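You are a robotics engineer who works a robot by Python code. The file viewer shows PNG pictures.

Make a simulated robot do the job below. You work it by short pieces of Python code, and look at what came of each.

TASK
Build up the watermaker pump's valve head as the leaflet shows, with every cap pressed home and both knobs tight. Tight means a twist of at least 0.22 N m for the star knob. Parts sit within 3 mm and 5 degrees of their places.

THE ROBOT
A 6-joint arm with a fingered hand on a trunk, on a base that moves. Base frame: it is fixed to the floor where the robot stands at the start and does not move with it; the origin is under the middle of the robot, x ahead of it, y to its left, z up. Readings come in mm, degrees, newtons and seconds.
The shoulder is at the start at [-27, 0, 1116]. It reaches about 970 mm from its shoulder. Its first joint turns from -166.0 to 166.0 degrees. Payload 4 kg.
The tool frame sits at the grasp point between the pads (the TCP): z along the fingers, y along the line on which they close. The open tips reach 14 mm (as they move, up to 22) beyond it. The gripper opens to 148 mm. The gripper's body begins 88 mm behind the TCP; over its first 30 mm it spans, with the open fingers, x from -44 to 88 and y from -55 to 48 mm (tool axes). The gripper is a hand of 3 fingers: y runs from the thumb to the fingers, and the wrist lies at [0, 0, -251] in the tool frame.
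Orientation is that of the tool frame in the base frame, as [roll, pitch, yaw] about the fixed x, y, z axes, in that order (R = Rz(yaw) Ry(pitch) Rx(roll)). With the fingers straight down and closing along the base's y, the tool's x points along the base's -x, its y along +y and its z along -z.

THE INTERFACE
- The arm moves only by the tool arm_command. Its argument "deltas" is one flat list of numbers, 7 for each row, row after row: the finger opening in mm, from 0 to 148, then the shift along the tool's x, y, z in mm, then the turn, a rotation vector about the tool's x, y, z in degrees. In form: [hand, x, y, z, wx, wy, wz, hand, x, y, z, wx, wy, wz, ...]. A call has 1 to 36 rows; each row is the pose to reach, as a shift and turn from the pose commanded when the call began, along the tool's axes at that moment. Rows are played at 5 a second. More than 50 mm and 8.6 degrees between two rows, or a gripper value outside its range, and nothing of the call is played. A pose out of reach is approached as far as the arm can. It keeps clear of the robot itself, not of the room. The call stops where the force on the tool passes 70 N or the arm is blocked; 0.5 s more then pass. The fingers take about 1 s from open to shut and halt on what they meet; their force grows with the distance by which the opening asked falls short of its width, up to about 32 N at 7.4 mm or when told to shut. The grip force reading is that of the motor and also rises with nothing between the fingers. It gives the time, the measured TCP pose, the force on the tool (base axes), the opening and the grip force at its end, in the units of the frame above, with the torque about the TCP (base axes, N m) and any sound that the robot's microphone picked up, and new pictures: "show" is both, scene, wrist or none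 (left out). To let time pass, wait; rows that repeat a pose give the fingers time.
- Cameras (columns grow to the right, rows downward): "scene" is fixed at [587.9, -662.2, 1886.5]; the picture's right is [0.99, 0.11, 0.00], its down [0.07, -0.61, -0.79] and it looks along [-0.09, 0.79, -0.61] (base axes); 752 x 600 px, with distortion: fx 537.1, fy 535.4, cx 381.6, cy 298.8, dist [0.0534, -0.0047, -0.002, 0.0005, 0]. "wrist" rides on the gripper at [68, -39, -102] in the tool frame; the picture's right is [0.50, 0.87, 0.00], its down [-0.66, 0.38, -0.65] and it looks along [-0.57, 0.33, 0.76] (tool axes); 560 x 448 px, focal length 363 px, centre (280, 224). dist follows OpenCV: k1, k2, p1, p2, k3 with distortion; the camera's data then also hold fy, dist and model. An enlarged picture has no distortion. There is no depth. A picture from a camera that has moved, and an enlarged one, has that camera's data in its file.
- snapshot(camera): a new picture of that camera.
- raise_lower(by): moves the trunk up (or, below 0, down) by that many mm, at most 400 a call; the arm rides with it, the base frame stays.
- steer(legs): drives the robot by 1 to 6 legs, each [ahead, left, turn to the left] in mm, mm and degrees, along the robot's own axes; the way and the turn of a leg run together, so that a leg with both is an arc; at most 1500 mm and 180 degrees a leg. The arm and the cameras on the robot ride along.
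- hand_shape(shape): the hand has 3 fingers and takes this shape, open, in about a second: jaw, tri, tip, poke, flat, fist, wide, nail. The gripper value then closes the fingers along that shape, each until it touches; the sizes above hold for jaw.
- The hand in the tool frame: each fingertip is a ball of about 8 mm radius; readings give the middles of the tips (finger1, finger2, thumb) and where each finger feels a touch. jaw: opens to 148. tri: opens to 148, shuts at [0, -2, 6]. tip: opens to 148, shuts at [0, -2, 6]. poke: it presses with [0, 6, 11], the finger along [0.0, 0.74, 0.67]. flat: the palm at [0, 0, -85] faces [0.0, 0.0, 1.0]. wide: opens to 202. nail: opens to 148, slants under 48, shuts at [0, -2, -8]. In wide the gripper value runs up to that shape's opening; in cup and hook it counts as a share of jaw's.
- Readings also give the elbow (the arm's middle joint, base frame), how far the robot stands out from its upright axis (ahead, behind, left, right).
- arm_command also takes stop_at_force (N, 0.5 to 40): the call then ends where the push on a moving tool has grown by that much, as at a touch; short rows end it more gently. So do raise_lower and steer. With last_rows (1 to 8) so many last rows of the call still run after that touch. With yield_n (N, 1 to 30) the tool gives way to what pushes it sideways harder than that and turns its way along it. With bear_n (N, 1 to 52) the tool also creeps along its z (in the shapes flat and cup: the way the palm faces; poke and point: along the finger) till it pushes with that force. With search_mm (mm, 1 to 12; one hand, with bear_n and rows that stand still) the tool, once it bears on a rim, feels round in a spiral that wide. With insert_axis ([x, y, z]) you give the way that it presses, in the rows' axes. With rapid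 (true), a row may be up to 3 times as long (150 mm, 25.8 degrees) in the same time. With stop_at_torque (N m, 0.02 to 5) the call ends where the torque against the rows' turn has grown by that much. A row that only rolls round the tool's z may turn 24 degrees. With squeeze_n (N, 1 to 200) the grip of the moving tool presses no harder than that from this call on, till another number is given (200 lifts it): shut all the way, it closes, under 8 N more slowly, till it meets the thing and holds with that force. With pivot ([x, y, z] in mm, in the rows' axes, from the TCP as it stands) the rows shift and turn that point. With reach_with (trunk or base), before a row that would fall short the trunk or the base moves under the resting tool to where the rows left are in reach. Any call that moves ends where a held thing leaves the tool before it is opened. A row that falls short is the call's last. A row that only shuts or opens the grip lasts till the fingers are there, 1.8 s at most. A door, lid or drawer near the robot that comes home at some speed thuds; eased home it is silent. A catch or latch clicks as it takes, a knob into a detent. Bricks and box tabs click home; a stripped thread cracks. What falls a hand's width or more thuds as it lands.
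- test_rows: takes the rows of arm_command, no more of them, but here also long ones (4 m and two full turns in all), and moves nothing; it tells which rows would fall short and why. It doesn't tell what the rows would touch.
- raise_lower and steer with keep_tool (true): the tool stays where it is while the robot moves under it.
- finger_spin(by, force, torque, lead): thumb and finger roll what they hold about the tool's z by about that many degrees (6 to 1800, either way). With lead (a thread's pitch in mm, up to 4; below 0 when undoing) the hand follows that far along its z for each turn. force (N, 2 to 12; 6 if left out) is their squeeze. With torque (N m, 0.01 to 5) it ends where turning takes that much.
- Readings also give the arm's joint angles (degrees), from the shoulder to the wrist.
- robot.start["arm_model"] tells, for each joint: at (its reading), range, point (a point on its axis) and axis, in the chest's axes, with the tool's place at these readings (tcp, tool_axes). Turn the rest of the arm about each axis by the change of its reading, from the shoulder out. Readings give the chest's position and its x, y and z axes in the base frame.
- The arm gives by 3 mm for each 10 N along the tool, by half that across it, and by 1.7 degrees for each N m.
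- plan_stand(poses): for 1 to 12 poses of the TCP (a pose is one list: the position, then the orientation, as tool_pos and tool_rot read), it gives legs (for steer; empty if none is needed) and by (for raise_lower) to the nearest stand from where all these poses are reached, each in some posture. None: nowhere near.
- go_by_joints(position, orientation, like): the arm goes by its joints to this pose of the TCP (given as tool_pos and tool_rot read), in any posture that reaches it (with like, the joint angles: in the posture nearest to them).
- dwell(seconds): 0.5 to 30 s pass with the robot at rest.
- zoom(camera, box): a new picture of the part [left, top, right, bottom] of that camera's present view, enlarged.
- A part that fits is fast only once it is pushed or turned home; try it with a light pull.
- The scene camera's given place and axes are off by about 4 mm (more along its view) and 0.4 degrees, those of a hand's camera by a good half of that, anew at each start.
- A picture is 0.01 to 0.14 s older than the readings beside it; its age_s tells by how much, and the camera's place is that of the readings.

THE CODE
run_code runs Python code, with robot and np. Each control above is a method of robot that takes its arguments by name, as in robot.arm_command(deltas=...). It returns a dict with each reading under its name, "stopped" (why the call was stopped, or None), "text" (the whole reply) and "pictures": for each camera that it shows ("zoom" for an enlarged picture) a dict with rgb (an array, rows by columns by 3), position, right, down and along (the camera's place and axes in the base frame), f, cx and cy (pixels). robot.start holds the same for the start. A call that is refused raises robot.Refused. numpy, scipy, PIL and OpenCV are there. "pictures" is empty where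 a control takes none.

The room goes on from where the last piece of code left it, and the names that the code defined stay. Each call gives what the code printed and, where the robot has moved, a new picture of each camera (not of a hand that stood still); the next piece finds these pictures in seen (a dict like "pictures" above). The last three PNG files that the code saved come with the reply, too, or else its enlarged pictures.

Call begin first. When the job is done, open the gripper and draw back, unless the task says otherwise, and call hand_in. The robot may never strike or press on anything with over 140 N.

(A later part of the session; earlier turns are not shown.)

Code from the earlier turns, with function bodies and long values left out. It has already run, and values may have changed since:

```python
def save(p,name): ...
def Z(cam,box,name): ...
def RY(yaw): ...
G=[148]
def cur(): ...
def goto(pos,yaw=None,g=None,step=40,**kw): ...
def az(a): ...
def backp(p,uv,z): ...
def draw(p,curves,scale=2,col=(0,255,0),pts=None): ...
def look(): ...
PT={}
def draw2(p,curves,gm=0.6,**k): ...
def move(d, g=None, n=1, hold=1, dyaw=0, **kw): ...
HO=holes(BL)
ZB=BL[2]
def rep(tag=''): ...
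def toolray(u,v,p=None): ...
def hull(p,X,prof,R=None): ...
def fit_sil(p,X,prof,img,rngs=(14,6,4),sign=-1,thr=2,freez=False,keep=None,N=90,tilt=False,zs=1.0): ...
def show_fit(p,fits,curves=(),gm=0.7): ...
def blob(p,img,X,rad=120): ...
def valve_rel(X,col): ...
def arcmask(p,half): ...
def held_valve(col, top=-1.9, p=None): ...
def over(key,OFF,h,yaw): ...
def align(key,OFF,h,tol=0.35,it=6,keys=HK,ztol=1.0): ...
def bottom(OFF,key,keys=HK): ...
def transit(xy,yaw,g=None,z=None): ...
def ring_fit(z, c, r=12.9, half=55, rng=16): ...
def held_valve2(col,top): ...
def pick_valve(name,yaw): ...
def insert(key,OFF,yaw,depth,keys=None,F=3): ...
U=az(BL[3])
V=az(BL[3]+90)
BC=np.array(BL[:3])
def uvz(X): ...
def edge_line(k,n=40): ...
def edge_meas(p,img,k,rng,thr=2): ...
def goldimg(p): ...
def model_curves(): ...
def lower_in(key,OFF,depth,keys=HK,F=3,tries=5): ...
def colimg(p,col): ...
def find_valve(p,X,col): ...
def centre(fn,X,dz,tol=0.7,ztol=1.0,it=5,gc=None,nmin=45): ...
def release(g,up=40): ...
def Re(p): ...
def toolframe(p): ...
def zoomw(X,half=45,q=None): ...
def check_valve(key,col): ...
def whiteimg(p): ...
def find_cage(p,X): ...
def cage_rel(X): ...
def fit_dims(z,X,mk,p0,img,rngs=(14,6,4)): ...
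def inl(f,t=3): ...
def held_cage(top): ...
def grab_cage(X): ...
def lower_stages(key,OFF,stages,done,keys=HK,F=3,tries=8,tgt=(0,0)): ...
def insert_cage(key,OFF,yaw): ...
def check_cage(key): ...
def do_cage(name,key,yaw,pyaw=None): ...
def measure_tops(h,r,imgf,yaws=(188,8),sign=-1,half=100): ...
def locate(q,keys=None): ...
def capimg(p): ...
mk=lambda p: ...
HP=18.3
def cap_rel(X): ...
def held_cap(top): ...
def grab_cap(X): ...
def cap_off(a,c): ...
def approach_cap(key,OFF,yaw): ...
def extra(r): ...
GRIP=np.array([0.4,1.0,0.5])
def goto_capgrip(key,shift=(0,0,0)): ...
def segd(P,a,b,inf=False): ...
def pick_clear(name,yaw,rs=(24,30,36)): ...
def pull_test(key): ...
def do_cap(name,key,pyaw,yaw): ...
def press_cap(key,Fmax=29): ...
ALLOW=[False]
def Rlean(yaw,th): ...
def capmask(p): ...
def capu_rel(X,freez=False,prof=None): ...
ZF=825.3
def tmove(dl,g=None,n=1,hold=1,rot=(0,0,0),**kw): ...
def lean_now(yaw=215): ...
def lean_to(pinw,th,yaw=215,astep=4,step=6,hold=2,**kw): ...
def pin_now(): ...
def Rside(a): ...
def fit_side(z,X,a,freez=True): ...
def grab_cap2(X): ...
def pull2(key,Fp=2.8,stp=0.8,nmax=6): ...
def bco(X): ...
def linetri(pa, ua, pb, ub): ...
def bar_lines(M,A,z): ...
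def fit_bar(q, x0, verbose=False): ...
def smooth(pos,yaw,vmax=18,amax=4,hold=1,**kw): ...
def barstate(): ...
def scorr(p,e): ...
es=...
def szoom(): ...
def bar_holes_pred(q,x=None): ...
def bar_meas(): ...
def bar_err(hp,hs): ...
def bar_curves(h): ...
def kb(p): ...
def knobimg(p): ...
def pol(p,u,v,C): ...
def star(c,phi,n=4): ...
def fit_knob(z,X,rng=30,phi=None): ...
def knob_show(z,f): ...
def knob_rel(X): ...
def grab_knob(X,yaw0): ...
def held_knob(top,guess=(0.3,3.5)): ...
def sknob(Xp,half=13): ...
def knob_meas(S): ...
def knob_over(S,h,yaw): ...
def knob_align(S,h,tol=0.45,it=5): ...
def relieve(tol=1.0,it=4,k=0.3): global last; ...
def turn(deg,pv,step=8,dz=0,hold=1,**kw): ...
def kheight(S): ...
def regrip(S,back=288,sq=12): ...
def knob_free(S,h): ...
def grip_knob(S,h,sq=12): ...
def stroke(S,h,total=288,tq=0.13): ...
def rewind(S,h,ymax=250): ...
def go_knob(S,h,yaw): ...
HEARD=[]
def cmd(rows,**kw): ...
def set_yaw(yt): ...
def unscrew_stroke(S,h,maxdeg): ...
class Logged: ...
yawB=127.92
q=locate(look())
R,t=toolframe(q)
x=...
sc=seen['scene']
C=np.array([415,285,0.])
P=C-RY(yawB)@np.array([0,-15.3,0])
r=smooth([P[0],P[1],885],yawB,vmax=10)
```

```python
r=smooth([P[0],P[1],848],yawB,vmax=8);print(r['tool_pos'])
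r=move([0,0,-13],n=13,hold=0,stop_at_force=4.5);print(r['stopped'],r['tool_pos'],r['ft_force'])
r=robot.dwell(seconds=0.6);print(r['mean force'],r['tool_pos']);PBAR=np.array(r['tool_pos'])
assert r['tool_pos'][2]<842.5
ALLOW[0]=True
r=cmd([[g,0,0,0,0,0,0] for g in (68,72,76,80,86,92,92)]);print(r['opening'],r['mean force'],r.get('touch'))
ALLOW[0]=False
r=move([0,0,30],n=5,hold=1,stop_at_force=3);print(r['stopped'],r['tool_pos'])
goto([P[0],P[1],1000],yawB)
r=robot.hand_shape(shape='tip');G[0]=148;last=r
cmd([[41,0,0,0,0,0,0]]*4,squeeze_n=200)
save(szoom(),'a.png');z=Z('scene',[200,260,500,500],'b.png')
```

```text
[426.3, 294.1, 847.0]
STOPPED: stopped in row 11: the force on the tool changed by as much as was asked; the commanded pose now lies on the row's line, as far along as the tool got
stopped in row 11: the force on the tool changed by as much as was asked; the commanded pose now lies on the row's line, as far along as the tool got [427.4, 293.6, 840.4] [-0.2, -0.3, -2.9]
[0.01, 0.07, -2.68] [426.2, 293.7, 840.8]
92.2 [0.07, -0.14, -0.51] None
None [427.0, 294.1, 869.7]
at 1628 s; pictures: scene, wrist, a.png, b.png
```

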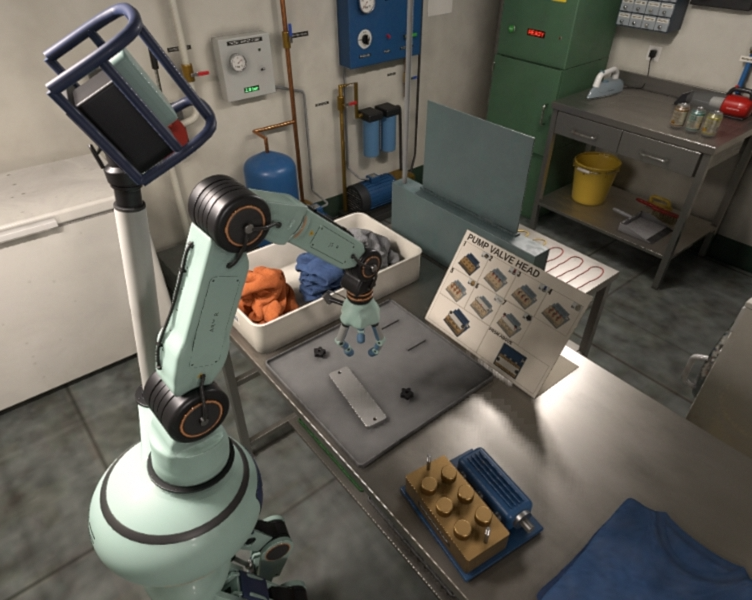

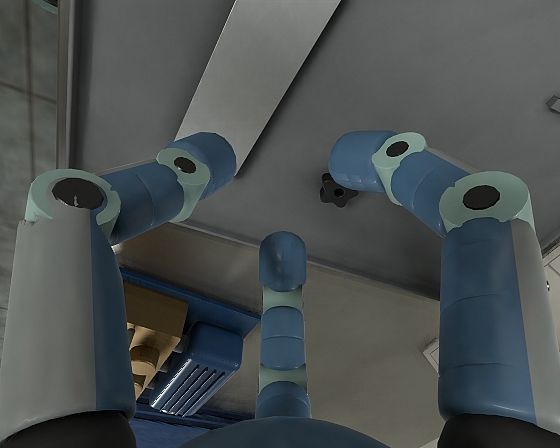

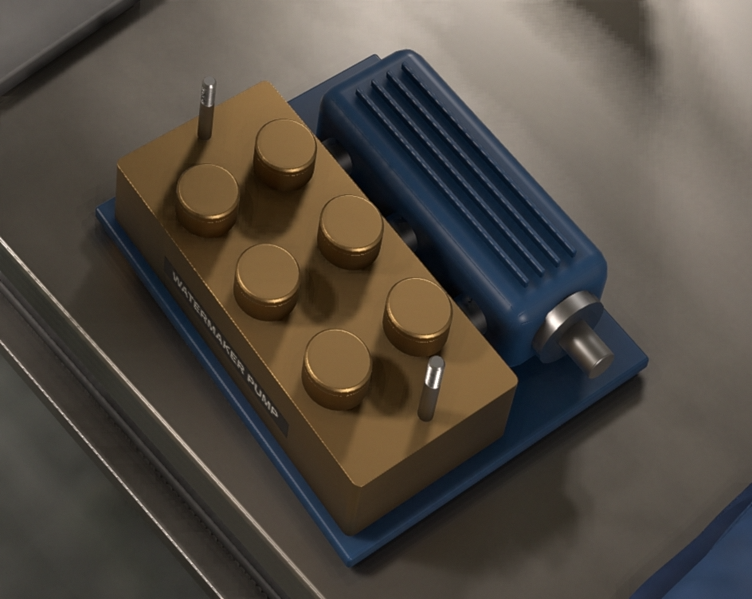

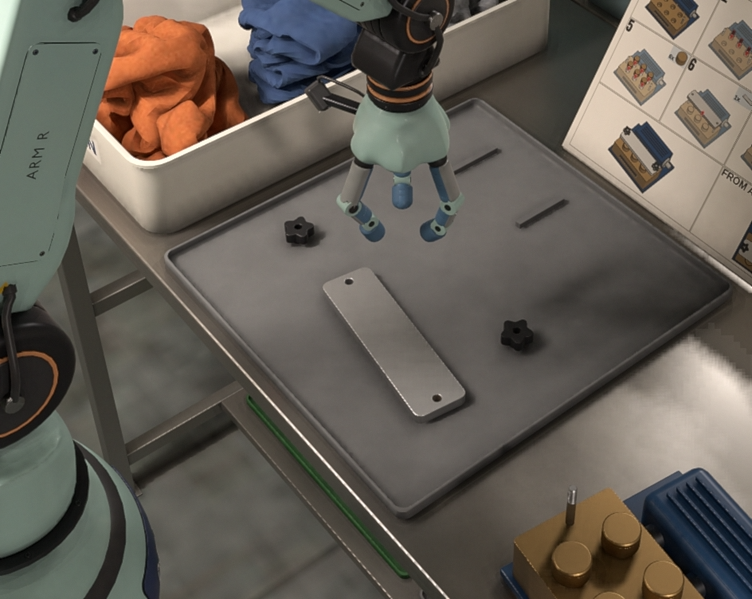

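```python
YW={'F1':152,'F2':188,'F3':224,'B1':164,'B2':188,'B3':212}
RES={}
transit(HO['F1'],YW['F1'],g=41)
for key in ['F1','B1']:
    goto(HO[key]+[0,0,80],YW[key],g=41);goto(HO[key]+[0,0,48],YW[key],g=41);move([0,0,0],hold=1)
    RES[key]=pull2(key)
    goto(HO[key]+[0,0,80],YW[key],g=41)
print(RES,HEARD);save(szoom(),'a.png')
```

```text
align [ -2.07  -0.6  -15.13] 51 [-0.32  0.55 -0.24]
  align [-0.95 -1.05 -1.05] 40 [ 0.07 -0.6  -0.1 ]
  align [-1.12 -0.12  0.02] 41 [ 0.91  0.26 -0.24]
  align [-1.29  0.78  0.04] 36 [ 0.34 -0.57 -0.81]
  align [-1.16 -0.39  0.14] 36 [-0.3  -0.24 -1.29]
  align [ 0.87 -0.11  0.13] 36 [ 0.48  0.82 -0.01]
grip [0.25, -0.05, 0.02] 28.9
  pull [0.13, 0.41, -0.08] [-0.76  0.23 17.44] 28.9 []
  pull [-0.13, 0.25, -0.41] [-0.77  0.28 18.06] 28.9 []
!! heard: pop
  pull [0.07, 0.46, -0.3] [-0.77  0.25 22.05] 29.0 ['heard: pop']
  pull [0.06, -0.08, -0.97] [-1.64  0.23 22.4 ] 29.0 []
  pull [0.04, 0.1, -0.29] [-1.69  0.22 23.36] 29.0 []
  pull [0.11, -0.01, -0.36] [-1.62  0.16 24.22] 29.7 []
LOOSE
  align [  1.12   0.64 -19.22] 46 [ 0.27  0.94 -1.91]
  align [ 0.19 -0.91  0.83] 37 [ 0.36  1.19 -1.07]
  align [-0.87 -0.16  0.97] 36 [ 0.08  0.6  -0.16]
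  align [0.52 1.16 0.62] 36 [ 0.7   0.03 -0.88]
  align [-0.46 -0.58 -0.92] 36 [ 1.   -0.21 -0.22]
  align [-0.46  0.36 -0.79] 36 [ 0.78 -0.2  -0.11]
grip [-0.22, 0.09, -0.05] 29.1
  pull [-0.71, 0.14, -0.16] [ 0.44 -0.47 18.69] 30.1 []
  pull [-0.66, -0.39, -2.7] [ 0.56 -0.41 19.13] 28.6 []
  pull [-0.49, -0.27, -2.85] [ 0.54 -0.42 19.17] 28.5 []
FAST
{'F1': False, 'B1': True} [(1411.0, 'heard: snap'), (1643.1, 'heard: pop')]
at 1666 s; pictures: scene, wrist, a.png
```

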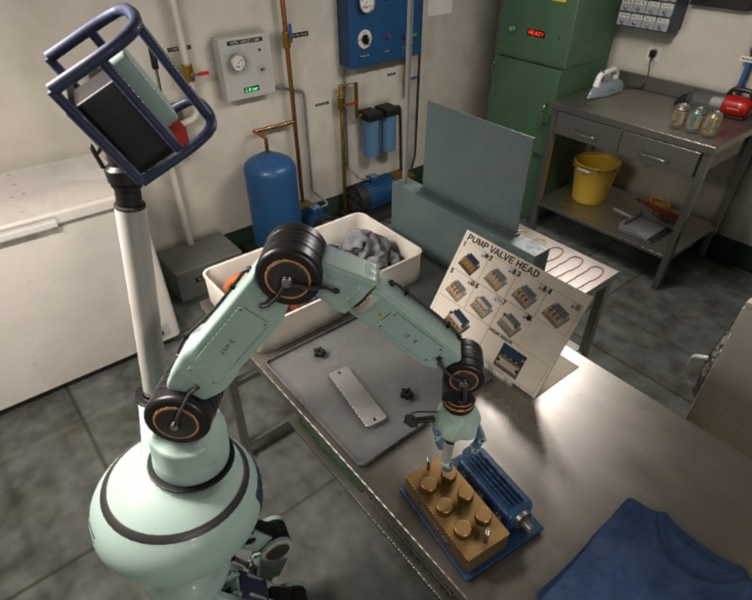

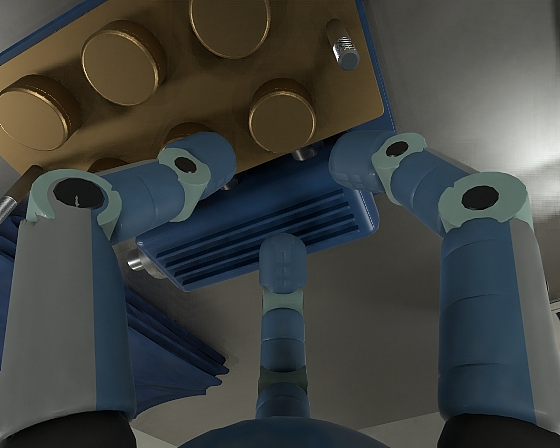

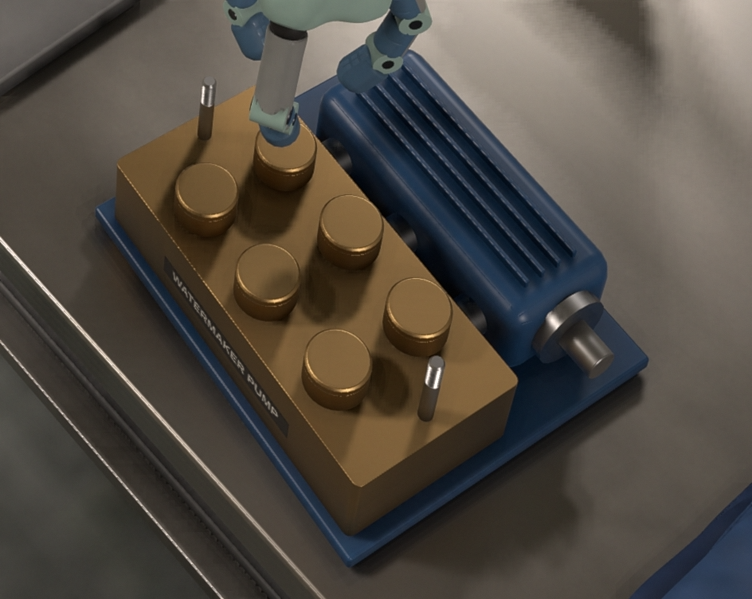

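```python
key='F1'
goto(HO[key]+[0,0,80],YW[key],g=2);goto(HO[key]+[0,0,45],YW[key],g=2);move([0,0,0],hold=1)
press_cap(key,30)
goto(HO[key]+[0,0,80],YW[key],g=2)
print(HEARD);save(szoom(),'a.png')
```

```text
align [ 0.29  1.61 -8.18] 77 [ 1.2   0.38 -1.64]
  align [-0.41  0.47 -0.65] 74 [ 0.44  0.78 -1.67]
STOPPED: stopped in row 4: the force on the tool changed by as much as was asked; the commanded pose now lies on the row's line, as far along as the tool got
touch [ 2.06  0.27 18.77] [-0.7, 0.8, 0.6]
  press [-1.58, -1.47, 6.57] []
!! heard: snap
  press [-2.53, 1.1, 18.11] ['heard: snap']
  press [-3.85, 0.3, 25.43] []
  press [-4.47, 0.08, 30.65] []
pressed [ 2.42  1.28 18.23] None
[(1411.0, 'heard: snap'), (1643.1, 'heard: pop'), (1673.5, 'heard: snap')]
at 1677 s; pictures: scene, wrist, a.png
```

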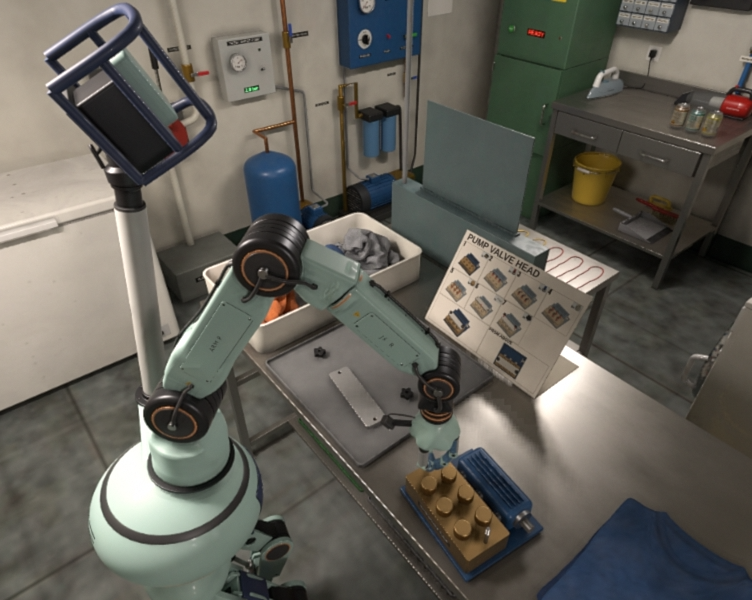

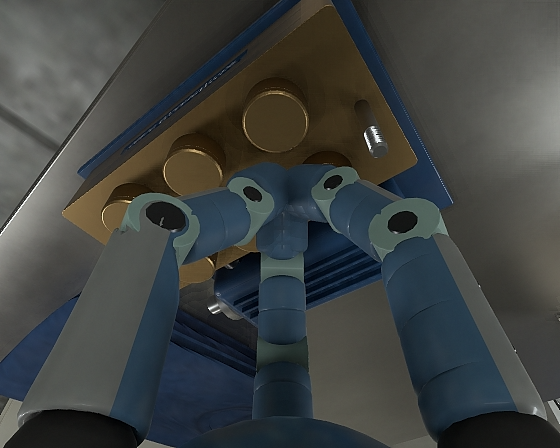

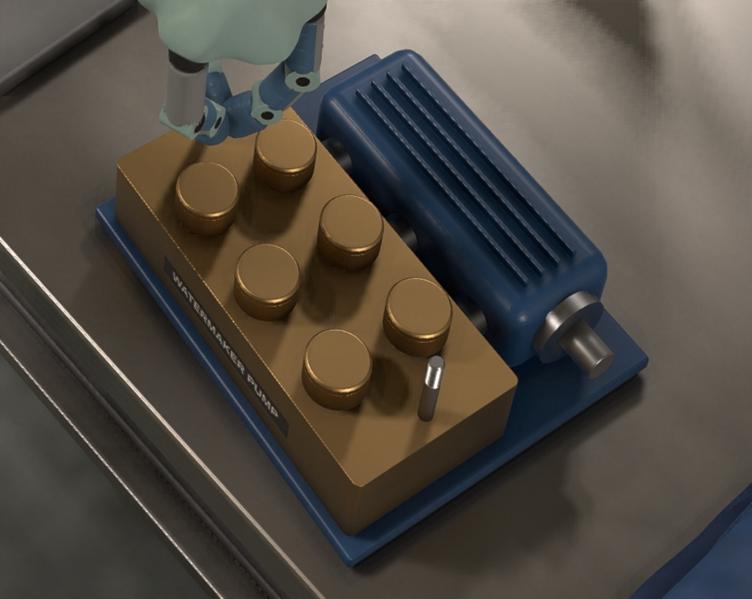

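```python
for key in ['B1','B2','F2','F3','B3']:
    print(key)
    goto(HO[key]+[0,0,80],YW[key],g=2);goto(HO[key]+[0,0,45],YW[key],g=2);move([0,0,0],hold=1)
    press_cap(key,22)
    goto(HO[key]+[0,0,80],YW[key],g=2)
goto(HO['B3']+[0,0,120],YW['B3'],g=2)
print(HEARD);save(szoom(),'a.png')
```

```text
B1
  align [-1.9  -1.44 -8.88] 40 [ 0.23  0.44 -0.13]
  align [0.44 0.4  0.47] 39 [ 0.43  1.03 -0.82]
STOPPED: stopped in row 5: the force on the tool changed by as much as was asked; the commanded pose now lies on the row's line, as far along as the tool got
touch [-0.7  -1.42 18.36] [-0.3, -0.4, 0.4]
  press [0.69, 0.27, 9.33] []
  press [-0.75, -2.07, 17.14] []
  press [-1.37, -0.29, 23.89] []
pressed [-0.76 -1.32 17.94] None
B2
  align [ 1.2   0.77 -9.53] 34 [-0.16  0.52 -0.43]
  align [-0.22 -0.41 -0.51] 33 [ 1.13  0.64 -0.11]
STOPPED: stopped in row 5: the force on the tool changed by as much as was asked; the commanded pose now lies on the row's line, as far along as the tool got
touch [ 1.34  0.66 18.74] [0.1, 0.0, 0.6]
  press [-1.56, 1.57, 6.54] []
  press [-3.32, 0.63, 14.06] []
  press [-4.62, 1.73, 21.26] []
  press [-4.32, 2.26, 23.7] []
pressed [ 1.35  0.44 18.11] None
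F2
  align [-0.05 -1.75 -8.82] 79 [-0.19  0.03  0.23]
  align [-0.01  0.65  0.95] 79 [ 0.23  0.36 -0.06]
STOPPED: stopped in row 6: the force on the tool changed by as much as was asked; the commanded pose now lies on the row's line, as far along as the tool got
touch [ 0.75 -1.62 18.81] [-1.3, 0.3, 0.4]
  press [-2.07, -0.35, 6.87] []
  press [-3.13, -0.19, 17.71] []
  press [-2.37, 0.2, 22.18] []
pressed [ 0.89 -1.62 18.17] None
F3
  align [ 0.16 -2.1  -7.78] 73 [ 0.2   0.06 -1.44]
  align [ 0.12 -0.52  0.57] 73 [ 0.11  0.33 -0.05]
STOPPED: stopped in row 5: the force on the tool changed by as much as was asked; the commanded pose now lies on the row's line, as far along as the tool got
touch [-0.13 -0.12 18.17] [0.4, -0.5, 0.9]
  press [-2.36, 1.63, 8.6] []
  press [-2.19, 0.82, 15.94] []
  press [-1.98, 1.76, 21.23] []
  press [-2.19, 2.85, 23.56] []
pressed [-0.32 -1.   17.47] None
B3
  align [ 0.19  1.23 -9.07] 42 [ 0.18  0.25 -1.6 ]
  align [ 0.26 -0.32  0.49] 42 [-0.02  0.43 -1.83]
STOPPED: stopped in row 6: the force on the tool changed by as much as was asked; the commanded pose now lies on the row's line, as far along as the tool got
touch [-0.35  1.32 18.24] [0.3, 0.7, 1.1]
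  press [-2.06, -0.07, 7.3] []
  press [-3.26, -0.14, 16.27] []
  press [-3.46, -0.32, 22.65] []
pressed [-0.37  1.26 17.77] None
[(1411.0, 'heard: snap'), (1643.1, 'heard: pop'), (1673.5, 'heard: snap')]
at 1727 s; pictures: scene, wrist, a.png
```

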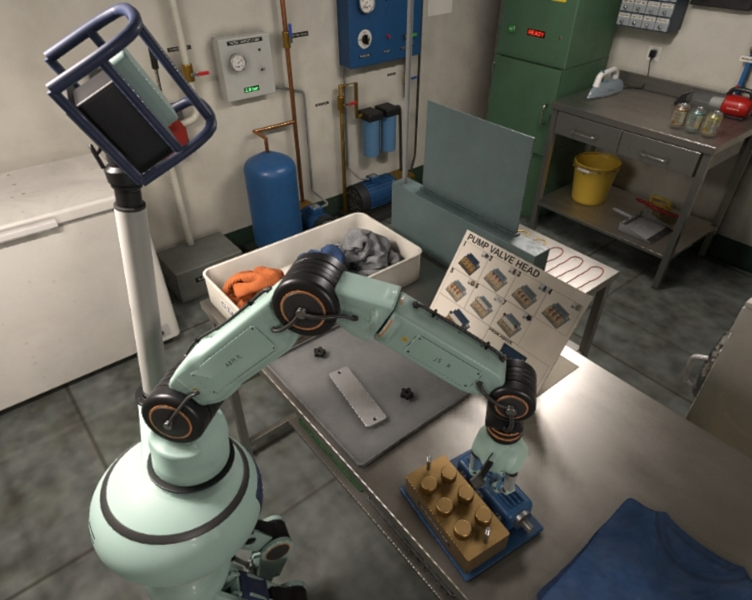

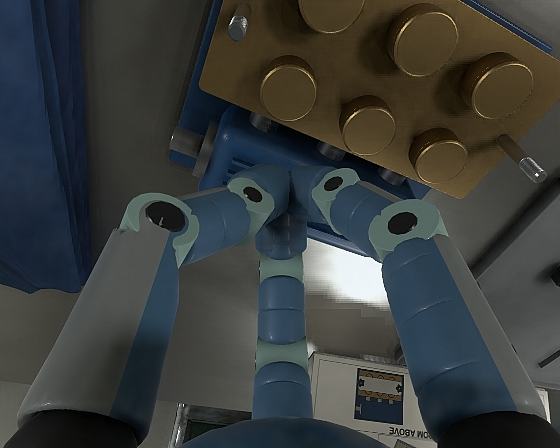

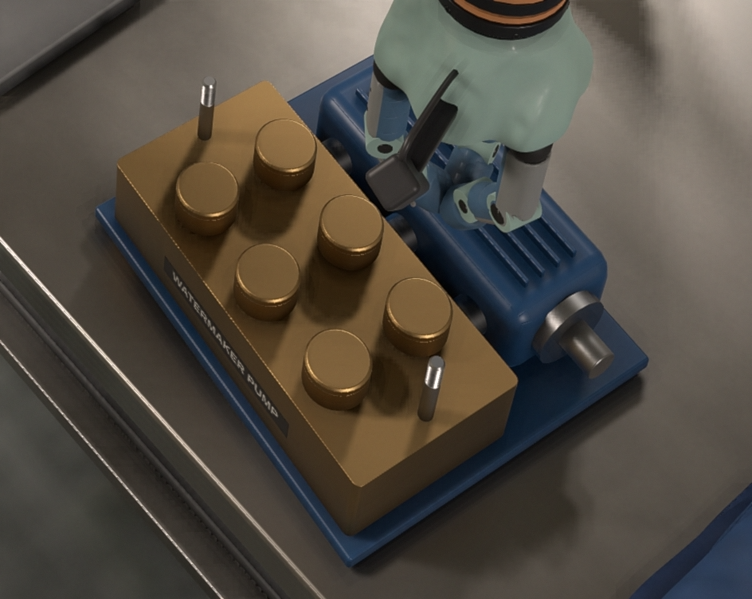

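```python
def pull3(key):
    cmd([[41,0,0,0,0,0,0]]*3)
    O=GRIP+[0,-0.3,-1.5]
    q,d=align(key,O,HP+13,tol=0.8,it=3,ztol=2)
    r=move([d[0],d[1],d[2]-13],n=6,hold=1,stop_at_force=4);q,d=align(key,O,HP,tol=0.8,it=3,ztol=1.2)
    n0=len(HEARD)
    r=cmd([[0,0,0,0,0,0,0]]*3,squeeze_n=7.5);print('grip',r['mean force'],r['opening']);z0=bottom(O,key)[0][2]
    r=move([0,0,4.5],n=22,hold=0,stop_at_force=1.8);stp=bool(r['stopped'])
    w=robot.dwell(seconds=0.6);z1=bottom(O,key)[0][2];print('  pull',stp,w['mean force'],round(z1-z0,2))
    pop=len(HEARD)>n0
    if z1-z0>1.5: move([0,0,-(z1-z0)],n=4,hold=1,stop_at_force=3)
    cmd([[40,0,0,0,0,0,0]]*3);move([0,0,34],n=3,hold=2)
    pop=len(HEARD)>n0
    res='POPPED' if pop else ('FAST' if (stp and z1-z0<1.5) else 'LOOSE');print(key,res);return res
for key in ['B3','F3','F2','B2']:
    goto(HO[key]+[0,0,80],YW[key],g=41);goto(HO[key]+[0,0,48],YW[key],g=41);move([0,0,0],hold=1)
    RES[key]=pull3(key)
    if RES[key]!='FAST':
        goto(HO[key]+[0,0,70],YW[key],g=41);cmd([[2,0,0,0,0,0,0]]*3,squeeze_n=200);goto(HO[key]+[0,0,45],YW[key],g=2);move([0,0,0],hold=1)
        press_cap(key,24)
    goto(HO[key]+[0,0,80],YW[key])
print(RES,HEARD);save(szoom(),'a.png')
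```

```text
align [  0.95   1.93 -16.  ] 44 [ 0.62  0.11 -0.49]
  align [ 0.98 -0.63  0.93] 44 [ 0.4  -0.98 -0.21]
  align [ 0.28 -0.02 -0.64] 41 [ 0.02 -1.52 -0.06]
  align [ 1.17 -0.46  0.12] 38 [ 0.1  -1.2  -0.42]
  align [-0.64 -0.67  0.07] 34 [ 0.45 -0.53 -0.98]
  align [0.04 0.56 0.16] 36 [-0.1  -0.71 -0.71]
grip [0.09, 0.26, -0.05] 29.4
STOPPED: stopped in row 8: the force on the tool changed by as much as was asked; the commanded pose now lies on the row's line, as far along as the tool got
  pull True [-0.61, 0.02, 0.05] 0.29
B3 FAST
  align [  1.67   2.01 -17.76] 51 [-0.67  1.03 -0.95]
  align [-0.13 -0.47  0.46] 44 [-0.29  0.1  -1.68]
  align [-0.77 -2.59 -0.04] 41 [-0.08 -0.9  -0.65]
  align [ 0.14 -1.41 -0.09] 40 [ 0.81 -1.34 -0.48]
  align [-0.2   0.23 -0.58] 42 [ 0.09 -0.4  -0.11]
grip [-0.53, 0.14, 0.0] 29.5
STOPPED: stopped in row 5: the force on the tool changed by as much as was asked; the commanded pose now lies on the row's line, as far along as the tool got
  pull True [-0.61, -0.49, -0.26] -0.12
F3 FAST
  align [ -2.94   0.01 -16.41] 72 [ 0.45  1.24 -0.59]
  align [-0.7   0.18  0.44] 67 [ 0.76 -1.46 -0.87]
STOPPED: stopped in row 7: the force on the tool changed by as much as was asked; the commanded pose now lies on the row's line, as far along as the tool got
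  align [ 0.09  0.47 -5.75] 63 [-0.43 -0.01 -1.01]
  align [ 0.03  1.11 -4.13] 61 [ 1.29  0.69 -1.71]
  align [ 0.6   0.27 -2.65] 54 [-0.67 -0.8  -0.13]
grip [-3.06, -2.52, 12.54] 29.1
STOPPED: stopped in row 7: the force on the tool changed by as much as was asked; the commanded pose now lies on the row's line, as far along as the tool got
  pull True [-1.17, -3.58, 0.48] 0.59
F2 FAST
  align [ -0.61  -1.19 -18.36] 38 [ 0.26 -0.58  0.17]
  align [-0.12 -1.15 -0.3 ] 25 [ 0.37 -0.81 -0.43]
  align [-1.67 -0.18 -0.15] 27 [-0.01 -0.52 -0.48]
  align [0.23 0.93 1.01] 25 [-0.3   0.17 -0.51]
  align [ 0.43 -0.09 -0.14] 28 [ 1.21  0.53 -0.88]
grip [-0.56, -0.36, -0.04] 28.1
STOPPED: stopped in row 8: the force on the tool changed by as much as was asked; the commanded pose now lies on the row's line, as far along as the tool got
  pull True [-1.32, 0.17, -0.48] -0.2
B2 FAST
{'F1': False, 'B1': True, 'B3': 'FAST', 'F3': 'FAST', 'F2': 'FAST', 'B2': 'FAST'} [(1411.0, 'heard: snap'), (1643.1, 'heard: pop'), (1673.5, 'heard: snap')]
at 1787 s; pictures: scene, wrist, a.png
```

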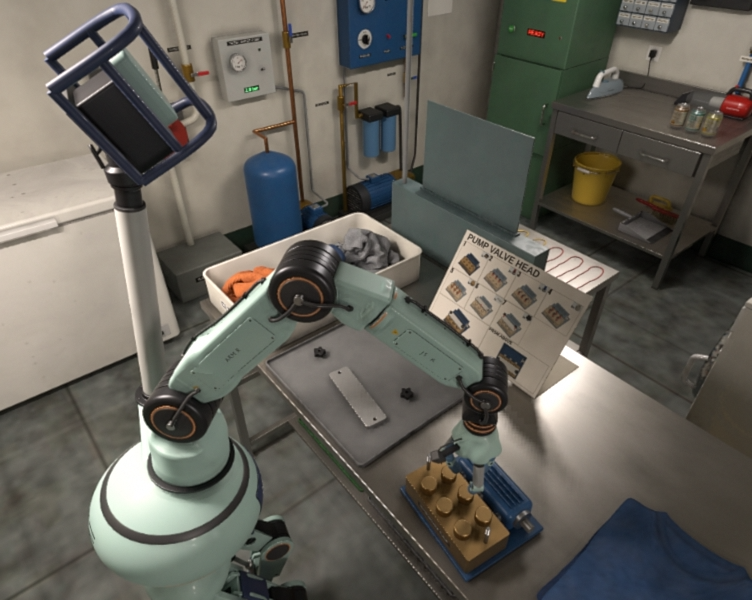

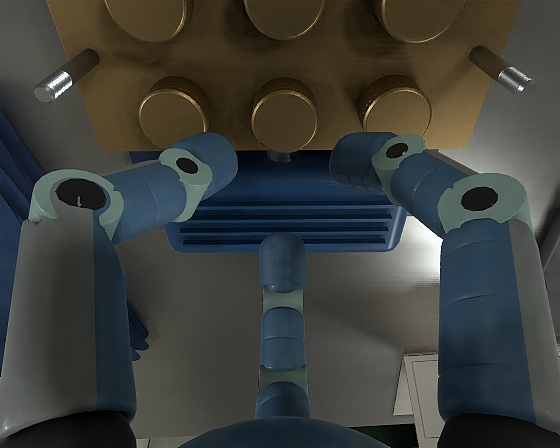

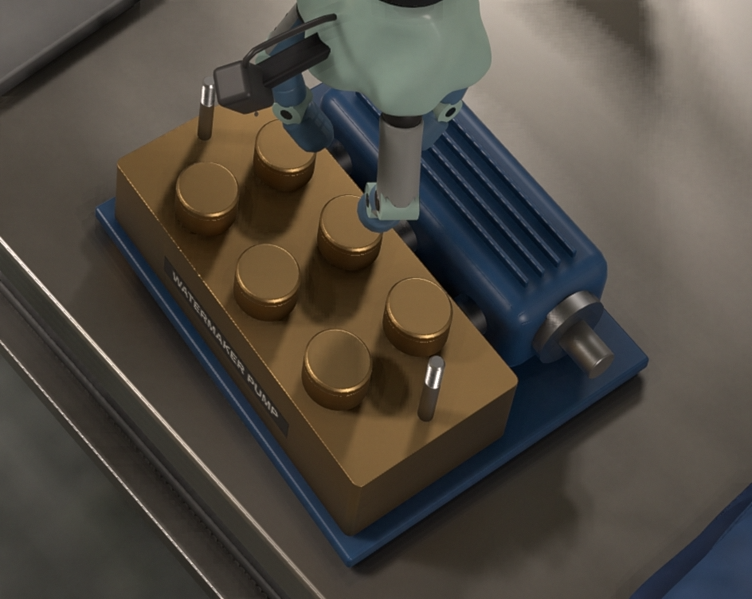

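```python
key='F2'
goto(HO[key]+[0,0,80],128,g=41);goto(HO[key]+[0,0,48],128,g=41);move([0,0,0],hold=1)
RES[key]=pull3(key)
goto(HO[key]+[0,0,80],128)
print(RES,HEARD);save(szoom(),'a.png')
```

```text
align [ -1.34  -2.13 -14.58] 50 [ 0.43 -0.03 -1.  ]
  align [ 1.66  0.09 -1.  ] 45 [-0.26 -0.   -0.69]
  align [ 0.81 -1.08 -1.12] 43 [ 0.05  1.02 -1.28]
  align [-1.19 -0.02  0.2 ] 45 [ 0.16 -0.17 -1.06]
  align [-1.01 -0.03  0.24] 43 [ 0.08 -0.17 -1.09]
  align [ 0.48  0.31 -0.15] 48 [ 0.41 -0.33 -0.4 ]
grip [-1.07, 0.08, 0.06] 28.6
STOPPED: stopped in row 4: the force on the tool changed by as much as was asked; the commanded pose now lies on the row's line, as far along as the tool got
  pull True [-3.15, 0.11, 0.17] -0.09
F2 FAST
{'F1': False, 'B1': True, 'B3': 'FAST', 'F3': 'FAST', 'F2': 'FAST', 'B2': 'FAST'} [(1411.0, 'heard: snap'), (1643.1, 'heard: pop'), (1673.5, 'heard: snap')]
at 1802 s; pictures: scene, wrist, a.png
```

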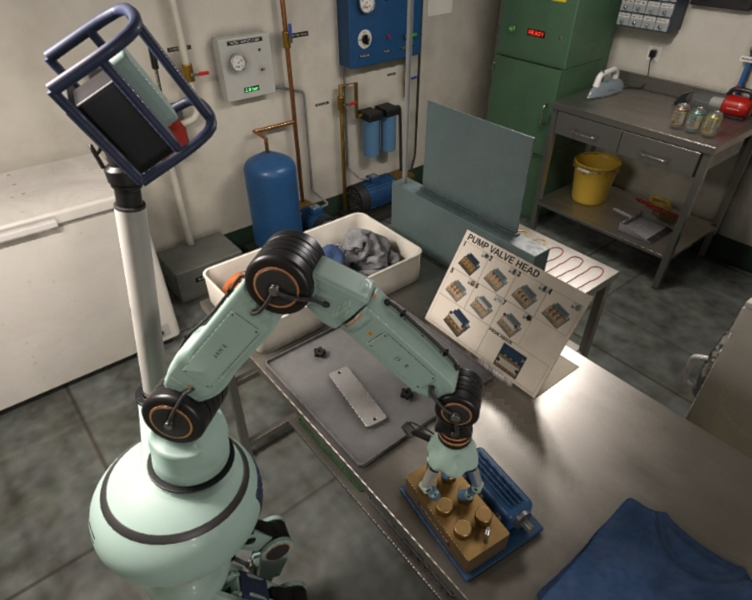

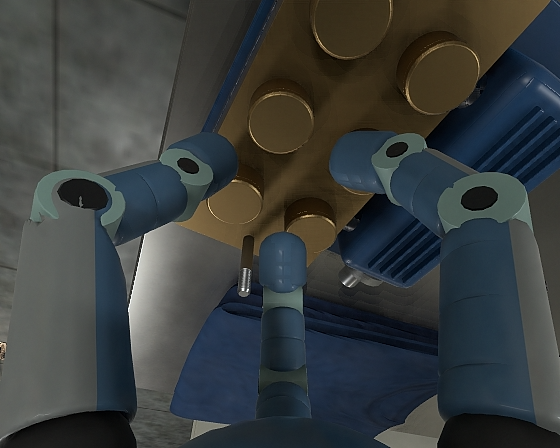

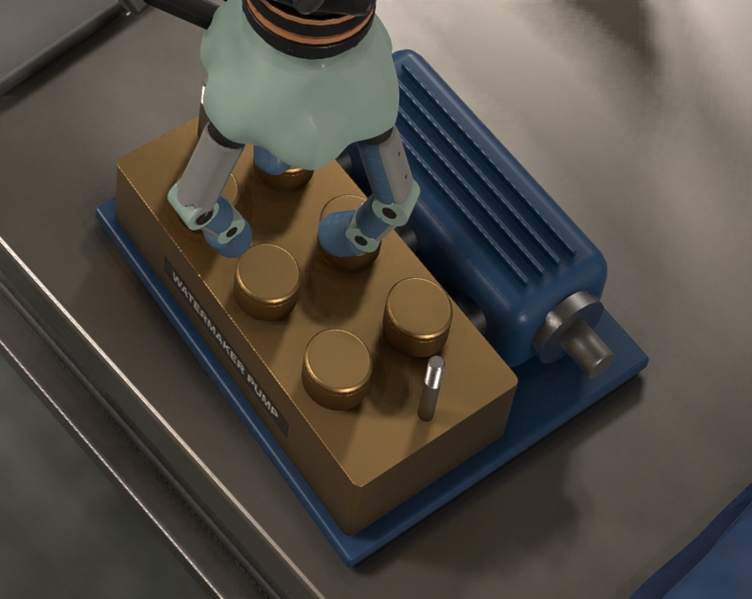

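```python
transit(PBAR,yawB,g=41)
r=robot.hand_shape(shape='jaw');G[0]=148;last=r
cmd([[96,0,0,0,0,0,0]]*4,squeeze_n=200)
goto([PBAR[0],PBAR[1],862],yawB);move([0,0,0],hold=2)
for i in range(3):
    q=look();R,t=toolframe(q)
    x,n,Pw=fit_bar(q,[0,-15.3,t[2]-(ZF+12),0,0,0]);print(x,n,t)
    d=R@np.array([x[0]-0,x[1]+15.0,0])
    if np.linalg.norm(d)<1.2 and abs(x[5])<0.7: break
    move(d*0.9,hold=2,dyaw=-x[5] if abs(x[5])>0.7 else 0)
im=draw(q,[Pw[:70],Pw[70:140],Pw[140:164],Pw[164:]],scale=2);save(im,'a.png') if isinstance(im,dict) else __import__('PIL.Image').Image.fromarray(im).save('a.png')
```

```text
[ -0.18 -12.43  28.1   -0.43   0.22   0.45] 162 [424.76 292.81 866.69]
[ -1.41 -14.32  29.01  -0.28   0.28   0.44] 166 [424.01 294.4  866.51]
[ -0.75 -15.7   28.06  -0.47   0.25   0.44] 165 [425.35 294.57 867.47]
at 1812 s; pictures: scene, wrist, a.png
```

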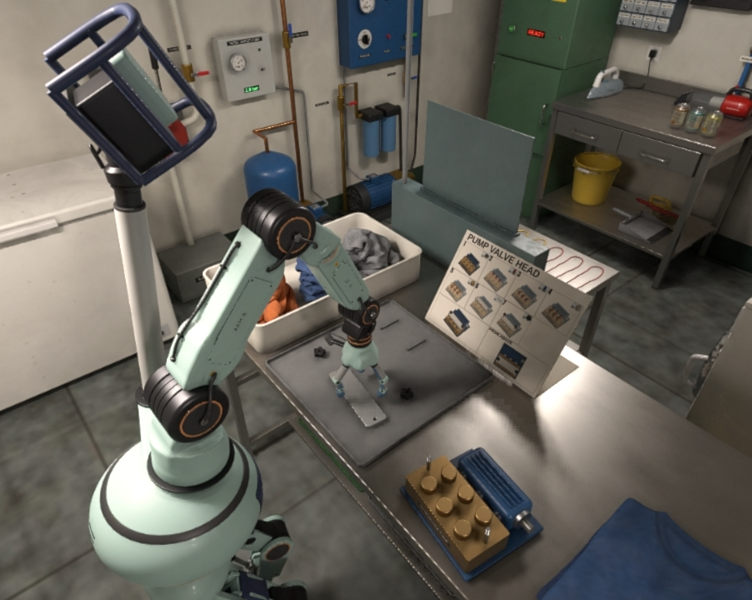

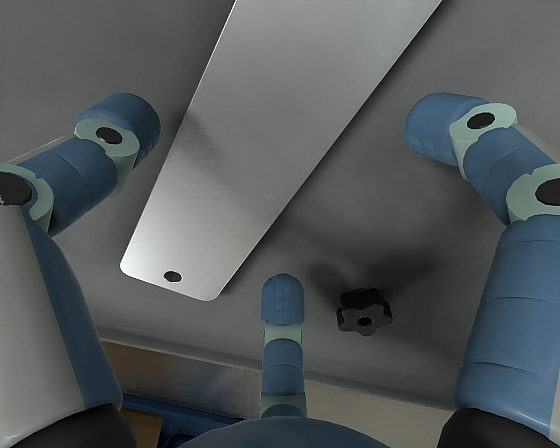

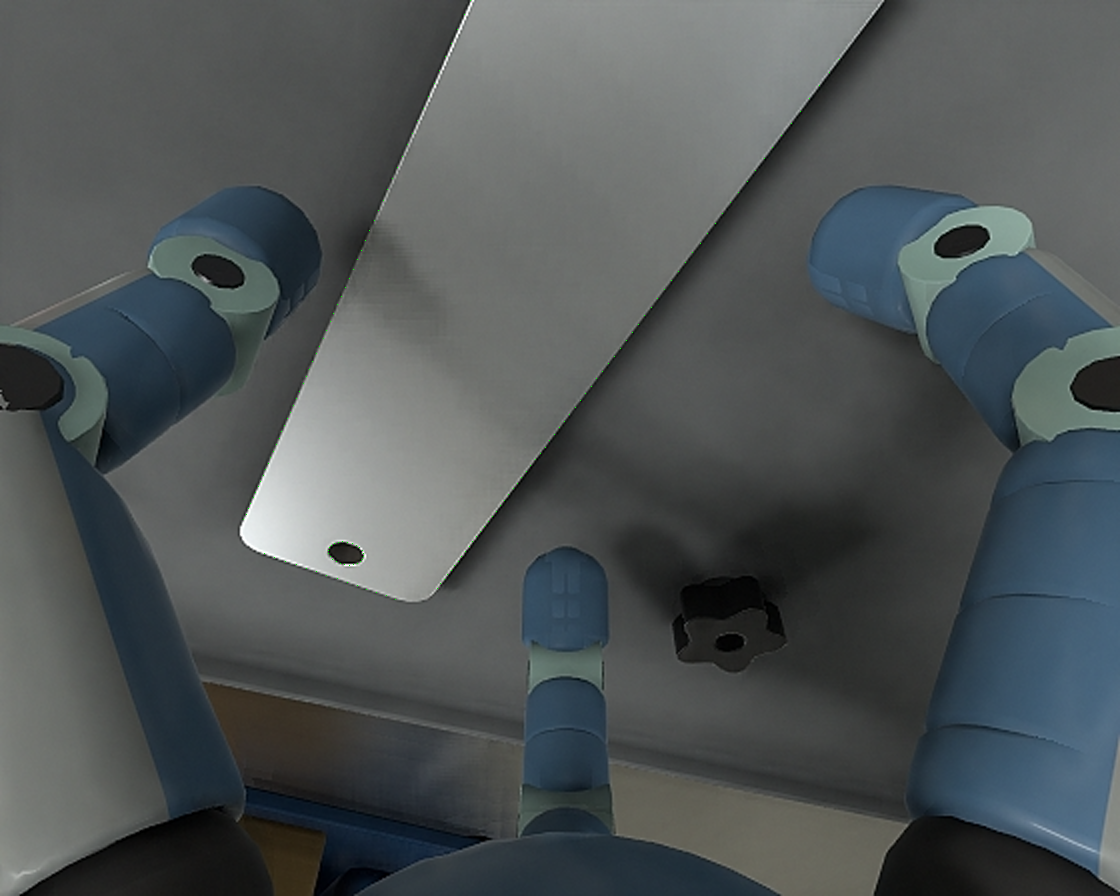

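```python
r=move([0,0,-19],n=4,hold=1,stop_at_force=3);print(r['stopped'],r['tool_pos'])
q=look();x,n,Pw=fit_bar(q,[0,-15.3,q['tcp'][2]-(ZF+12.5),0,0,0]);print(x,n)
r=move([0,0,-11],n=11,hold=0,stop_at_force=2.5);print(r['stopped'],r['tool_pos'],r.get('touch'))
assert r['tool_pos'][2]<843
move([0,0,0.5],hold=2)
q=look();x,n,Pw=fit_bar(q,[0,-15.3,1.3,0,0,0]);print(x,n)
r=cmd([[g,0,0,0,0,0,0] for g in (90,84,80,76,70,64,64,64)],squeeze_n=14);print(r['opening'],r['grip_force'],r['mean force'],r['moment'],r.get('touch'),r['fingertips'])
r=move([0,0,8],n=5,hold=3);print(r['opening'],r['mean force'],r['moment'],r.get('touch'))
x=barstate()
```

```text
None [425.0, 293.5, 848.7]
[  0.31 -14.73   9.89  -0.3    0.22   0.44] 167
STOPPED: stopped in row 11: the force on the tool changed by as much as was asked; the commanded pose now lies on the row's line, as far along as the tool got
stopped in row 11: the force on the tool changed by as much as was asked; the commanded pose now lies on the row's line, as far along as the tool got [425.2, 295.1, 838.4] [None, [-48.7, 30.2, 14.2], None]
[ -1.84 -15.2    0.65  -0.38   0.2    0.47] 166
69.0 14.0 [-0.54, -0.55, 0.19] [0.02, -0.03, -0.05] [[30.3, 14.8, 5.4], [-29.0, 14.8, 5.0], [-0.4, -43.2, 6.2]] [[29.8, 20.3, 5.1], [-28.8, 19.8, 4.5], [-0.6, -48.0, 6.0]]
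69.8 [-0.12, 0.27, -3.84] [0.04, -0.07, 0.01] [[30.1, 14.0, 4.5], [-29.9, 14.3, 4.7], [0.2, -44.1, 5.1]]
bar in hand [ -1.88 -15.11   1.54  -0.39   0.35   0.35] 150 69.8 [[30.1, 14.0, 4.5], [-29.9, 14.3, 4.7], [0.2, -44.1, 5.1]]
at 1822 s; pictures: scene, wrist
```

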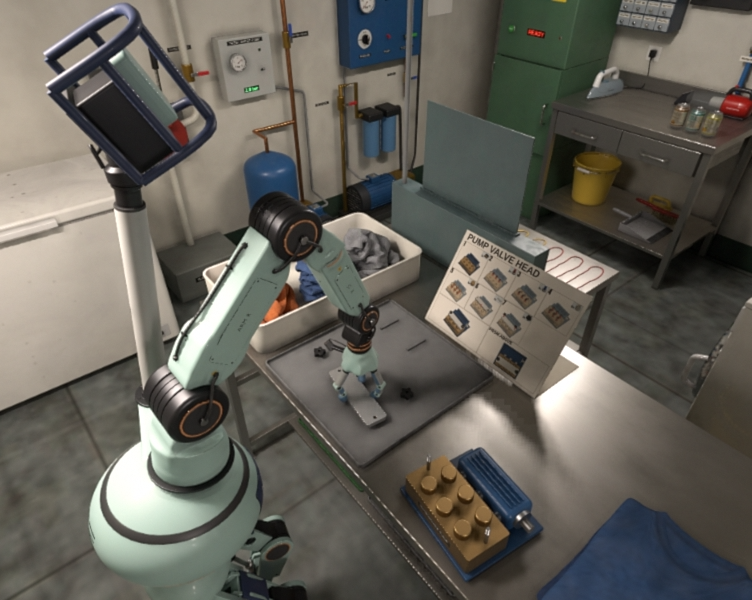

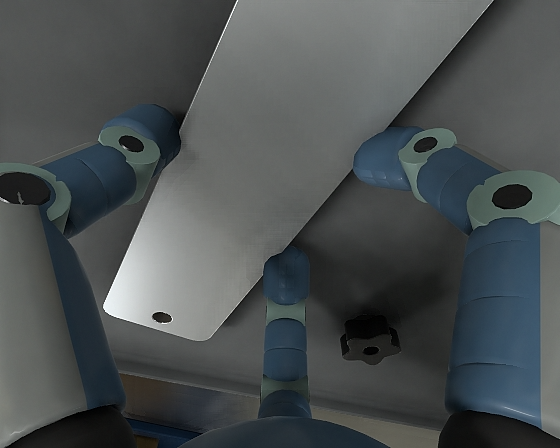

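```python
XBAR=x.copy()
p,_=cur();smooth([p[0],p[1],968],yawB,vmax=12)
yw=yawB+XBAR[5]
P=np.array([BC[0],BC[1],0])-RY(yw)@np.array([XBAR[0],XBAR[1],0])
smooth([P[0],P[1],968],yw);x=barstate();XBAR=x.copy()
smooth([P[0],P[1],ZB+66+1.5],yw,vmax=6,hold=2)
hp,hs,im,q=bar_meas();print(bar_err(hp,hs))
from PIL import Image
Image.fromarray(im).save('a.png')
```

```text
bar in hand [ -2.95 -15.08   1.94  -0.71   0.69   0.17] 144 69.9 [[30.4, 14.2, 5.2], [-30.6, 13.6, 4.3], [-0.3, -45.0, 6.5]]
wrist/pose [ 1.66 -1.12 66.5 ] [ 1.84 -0.31 63.73] | scene [ 2.13 -0.24 66.5 ] [ 2.57  0.35 63.73]
(array([ 2.14, -0.21, 65.12]), np.float64(0.20246773714990146))
at 1834 s; pictures: scene, wrist, a.png
```

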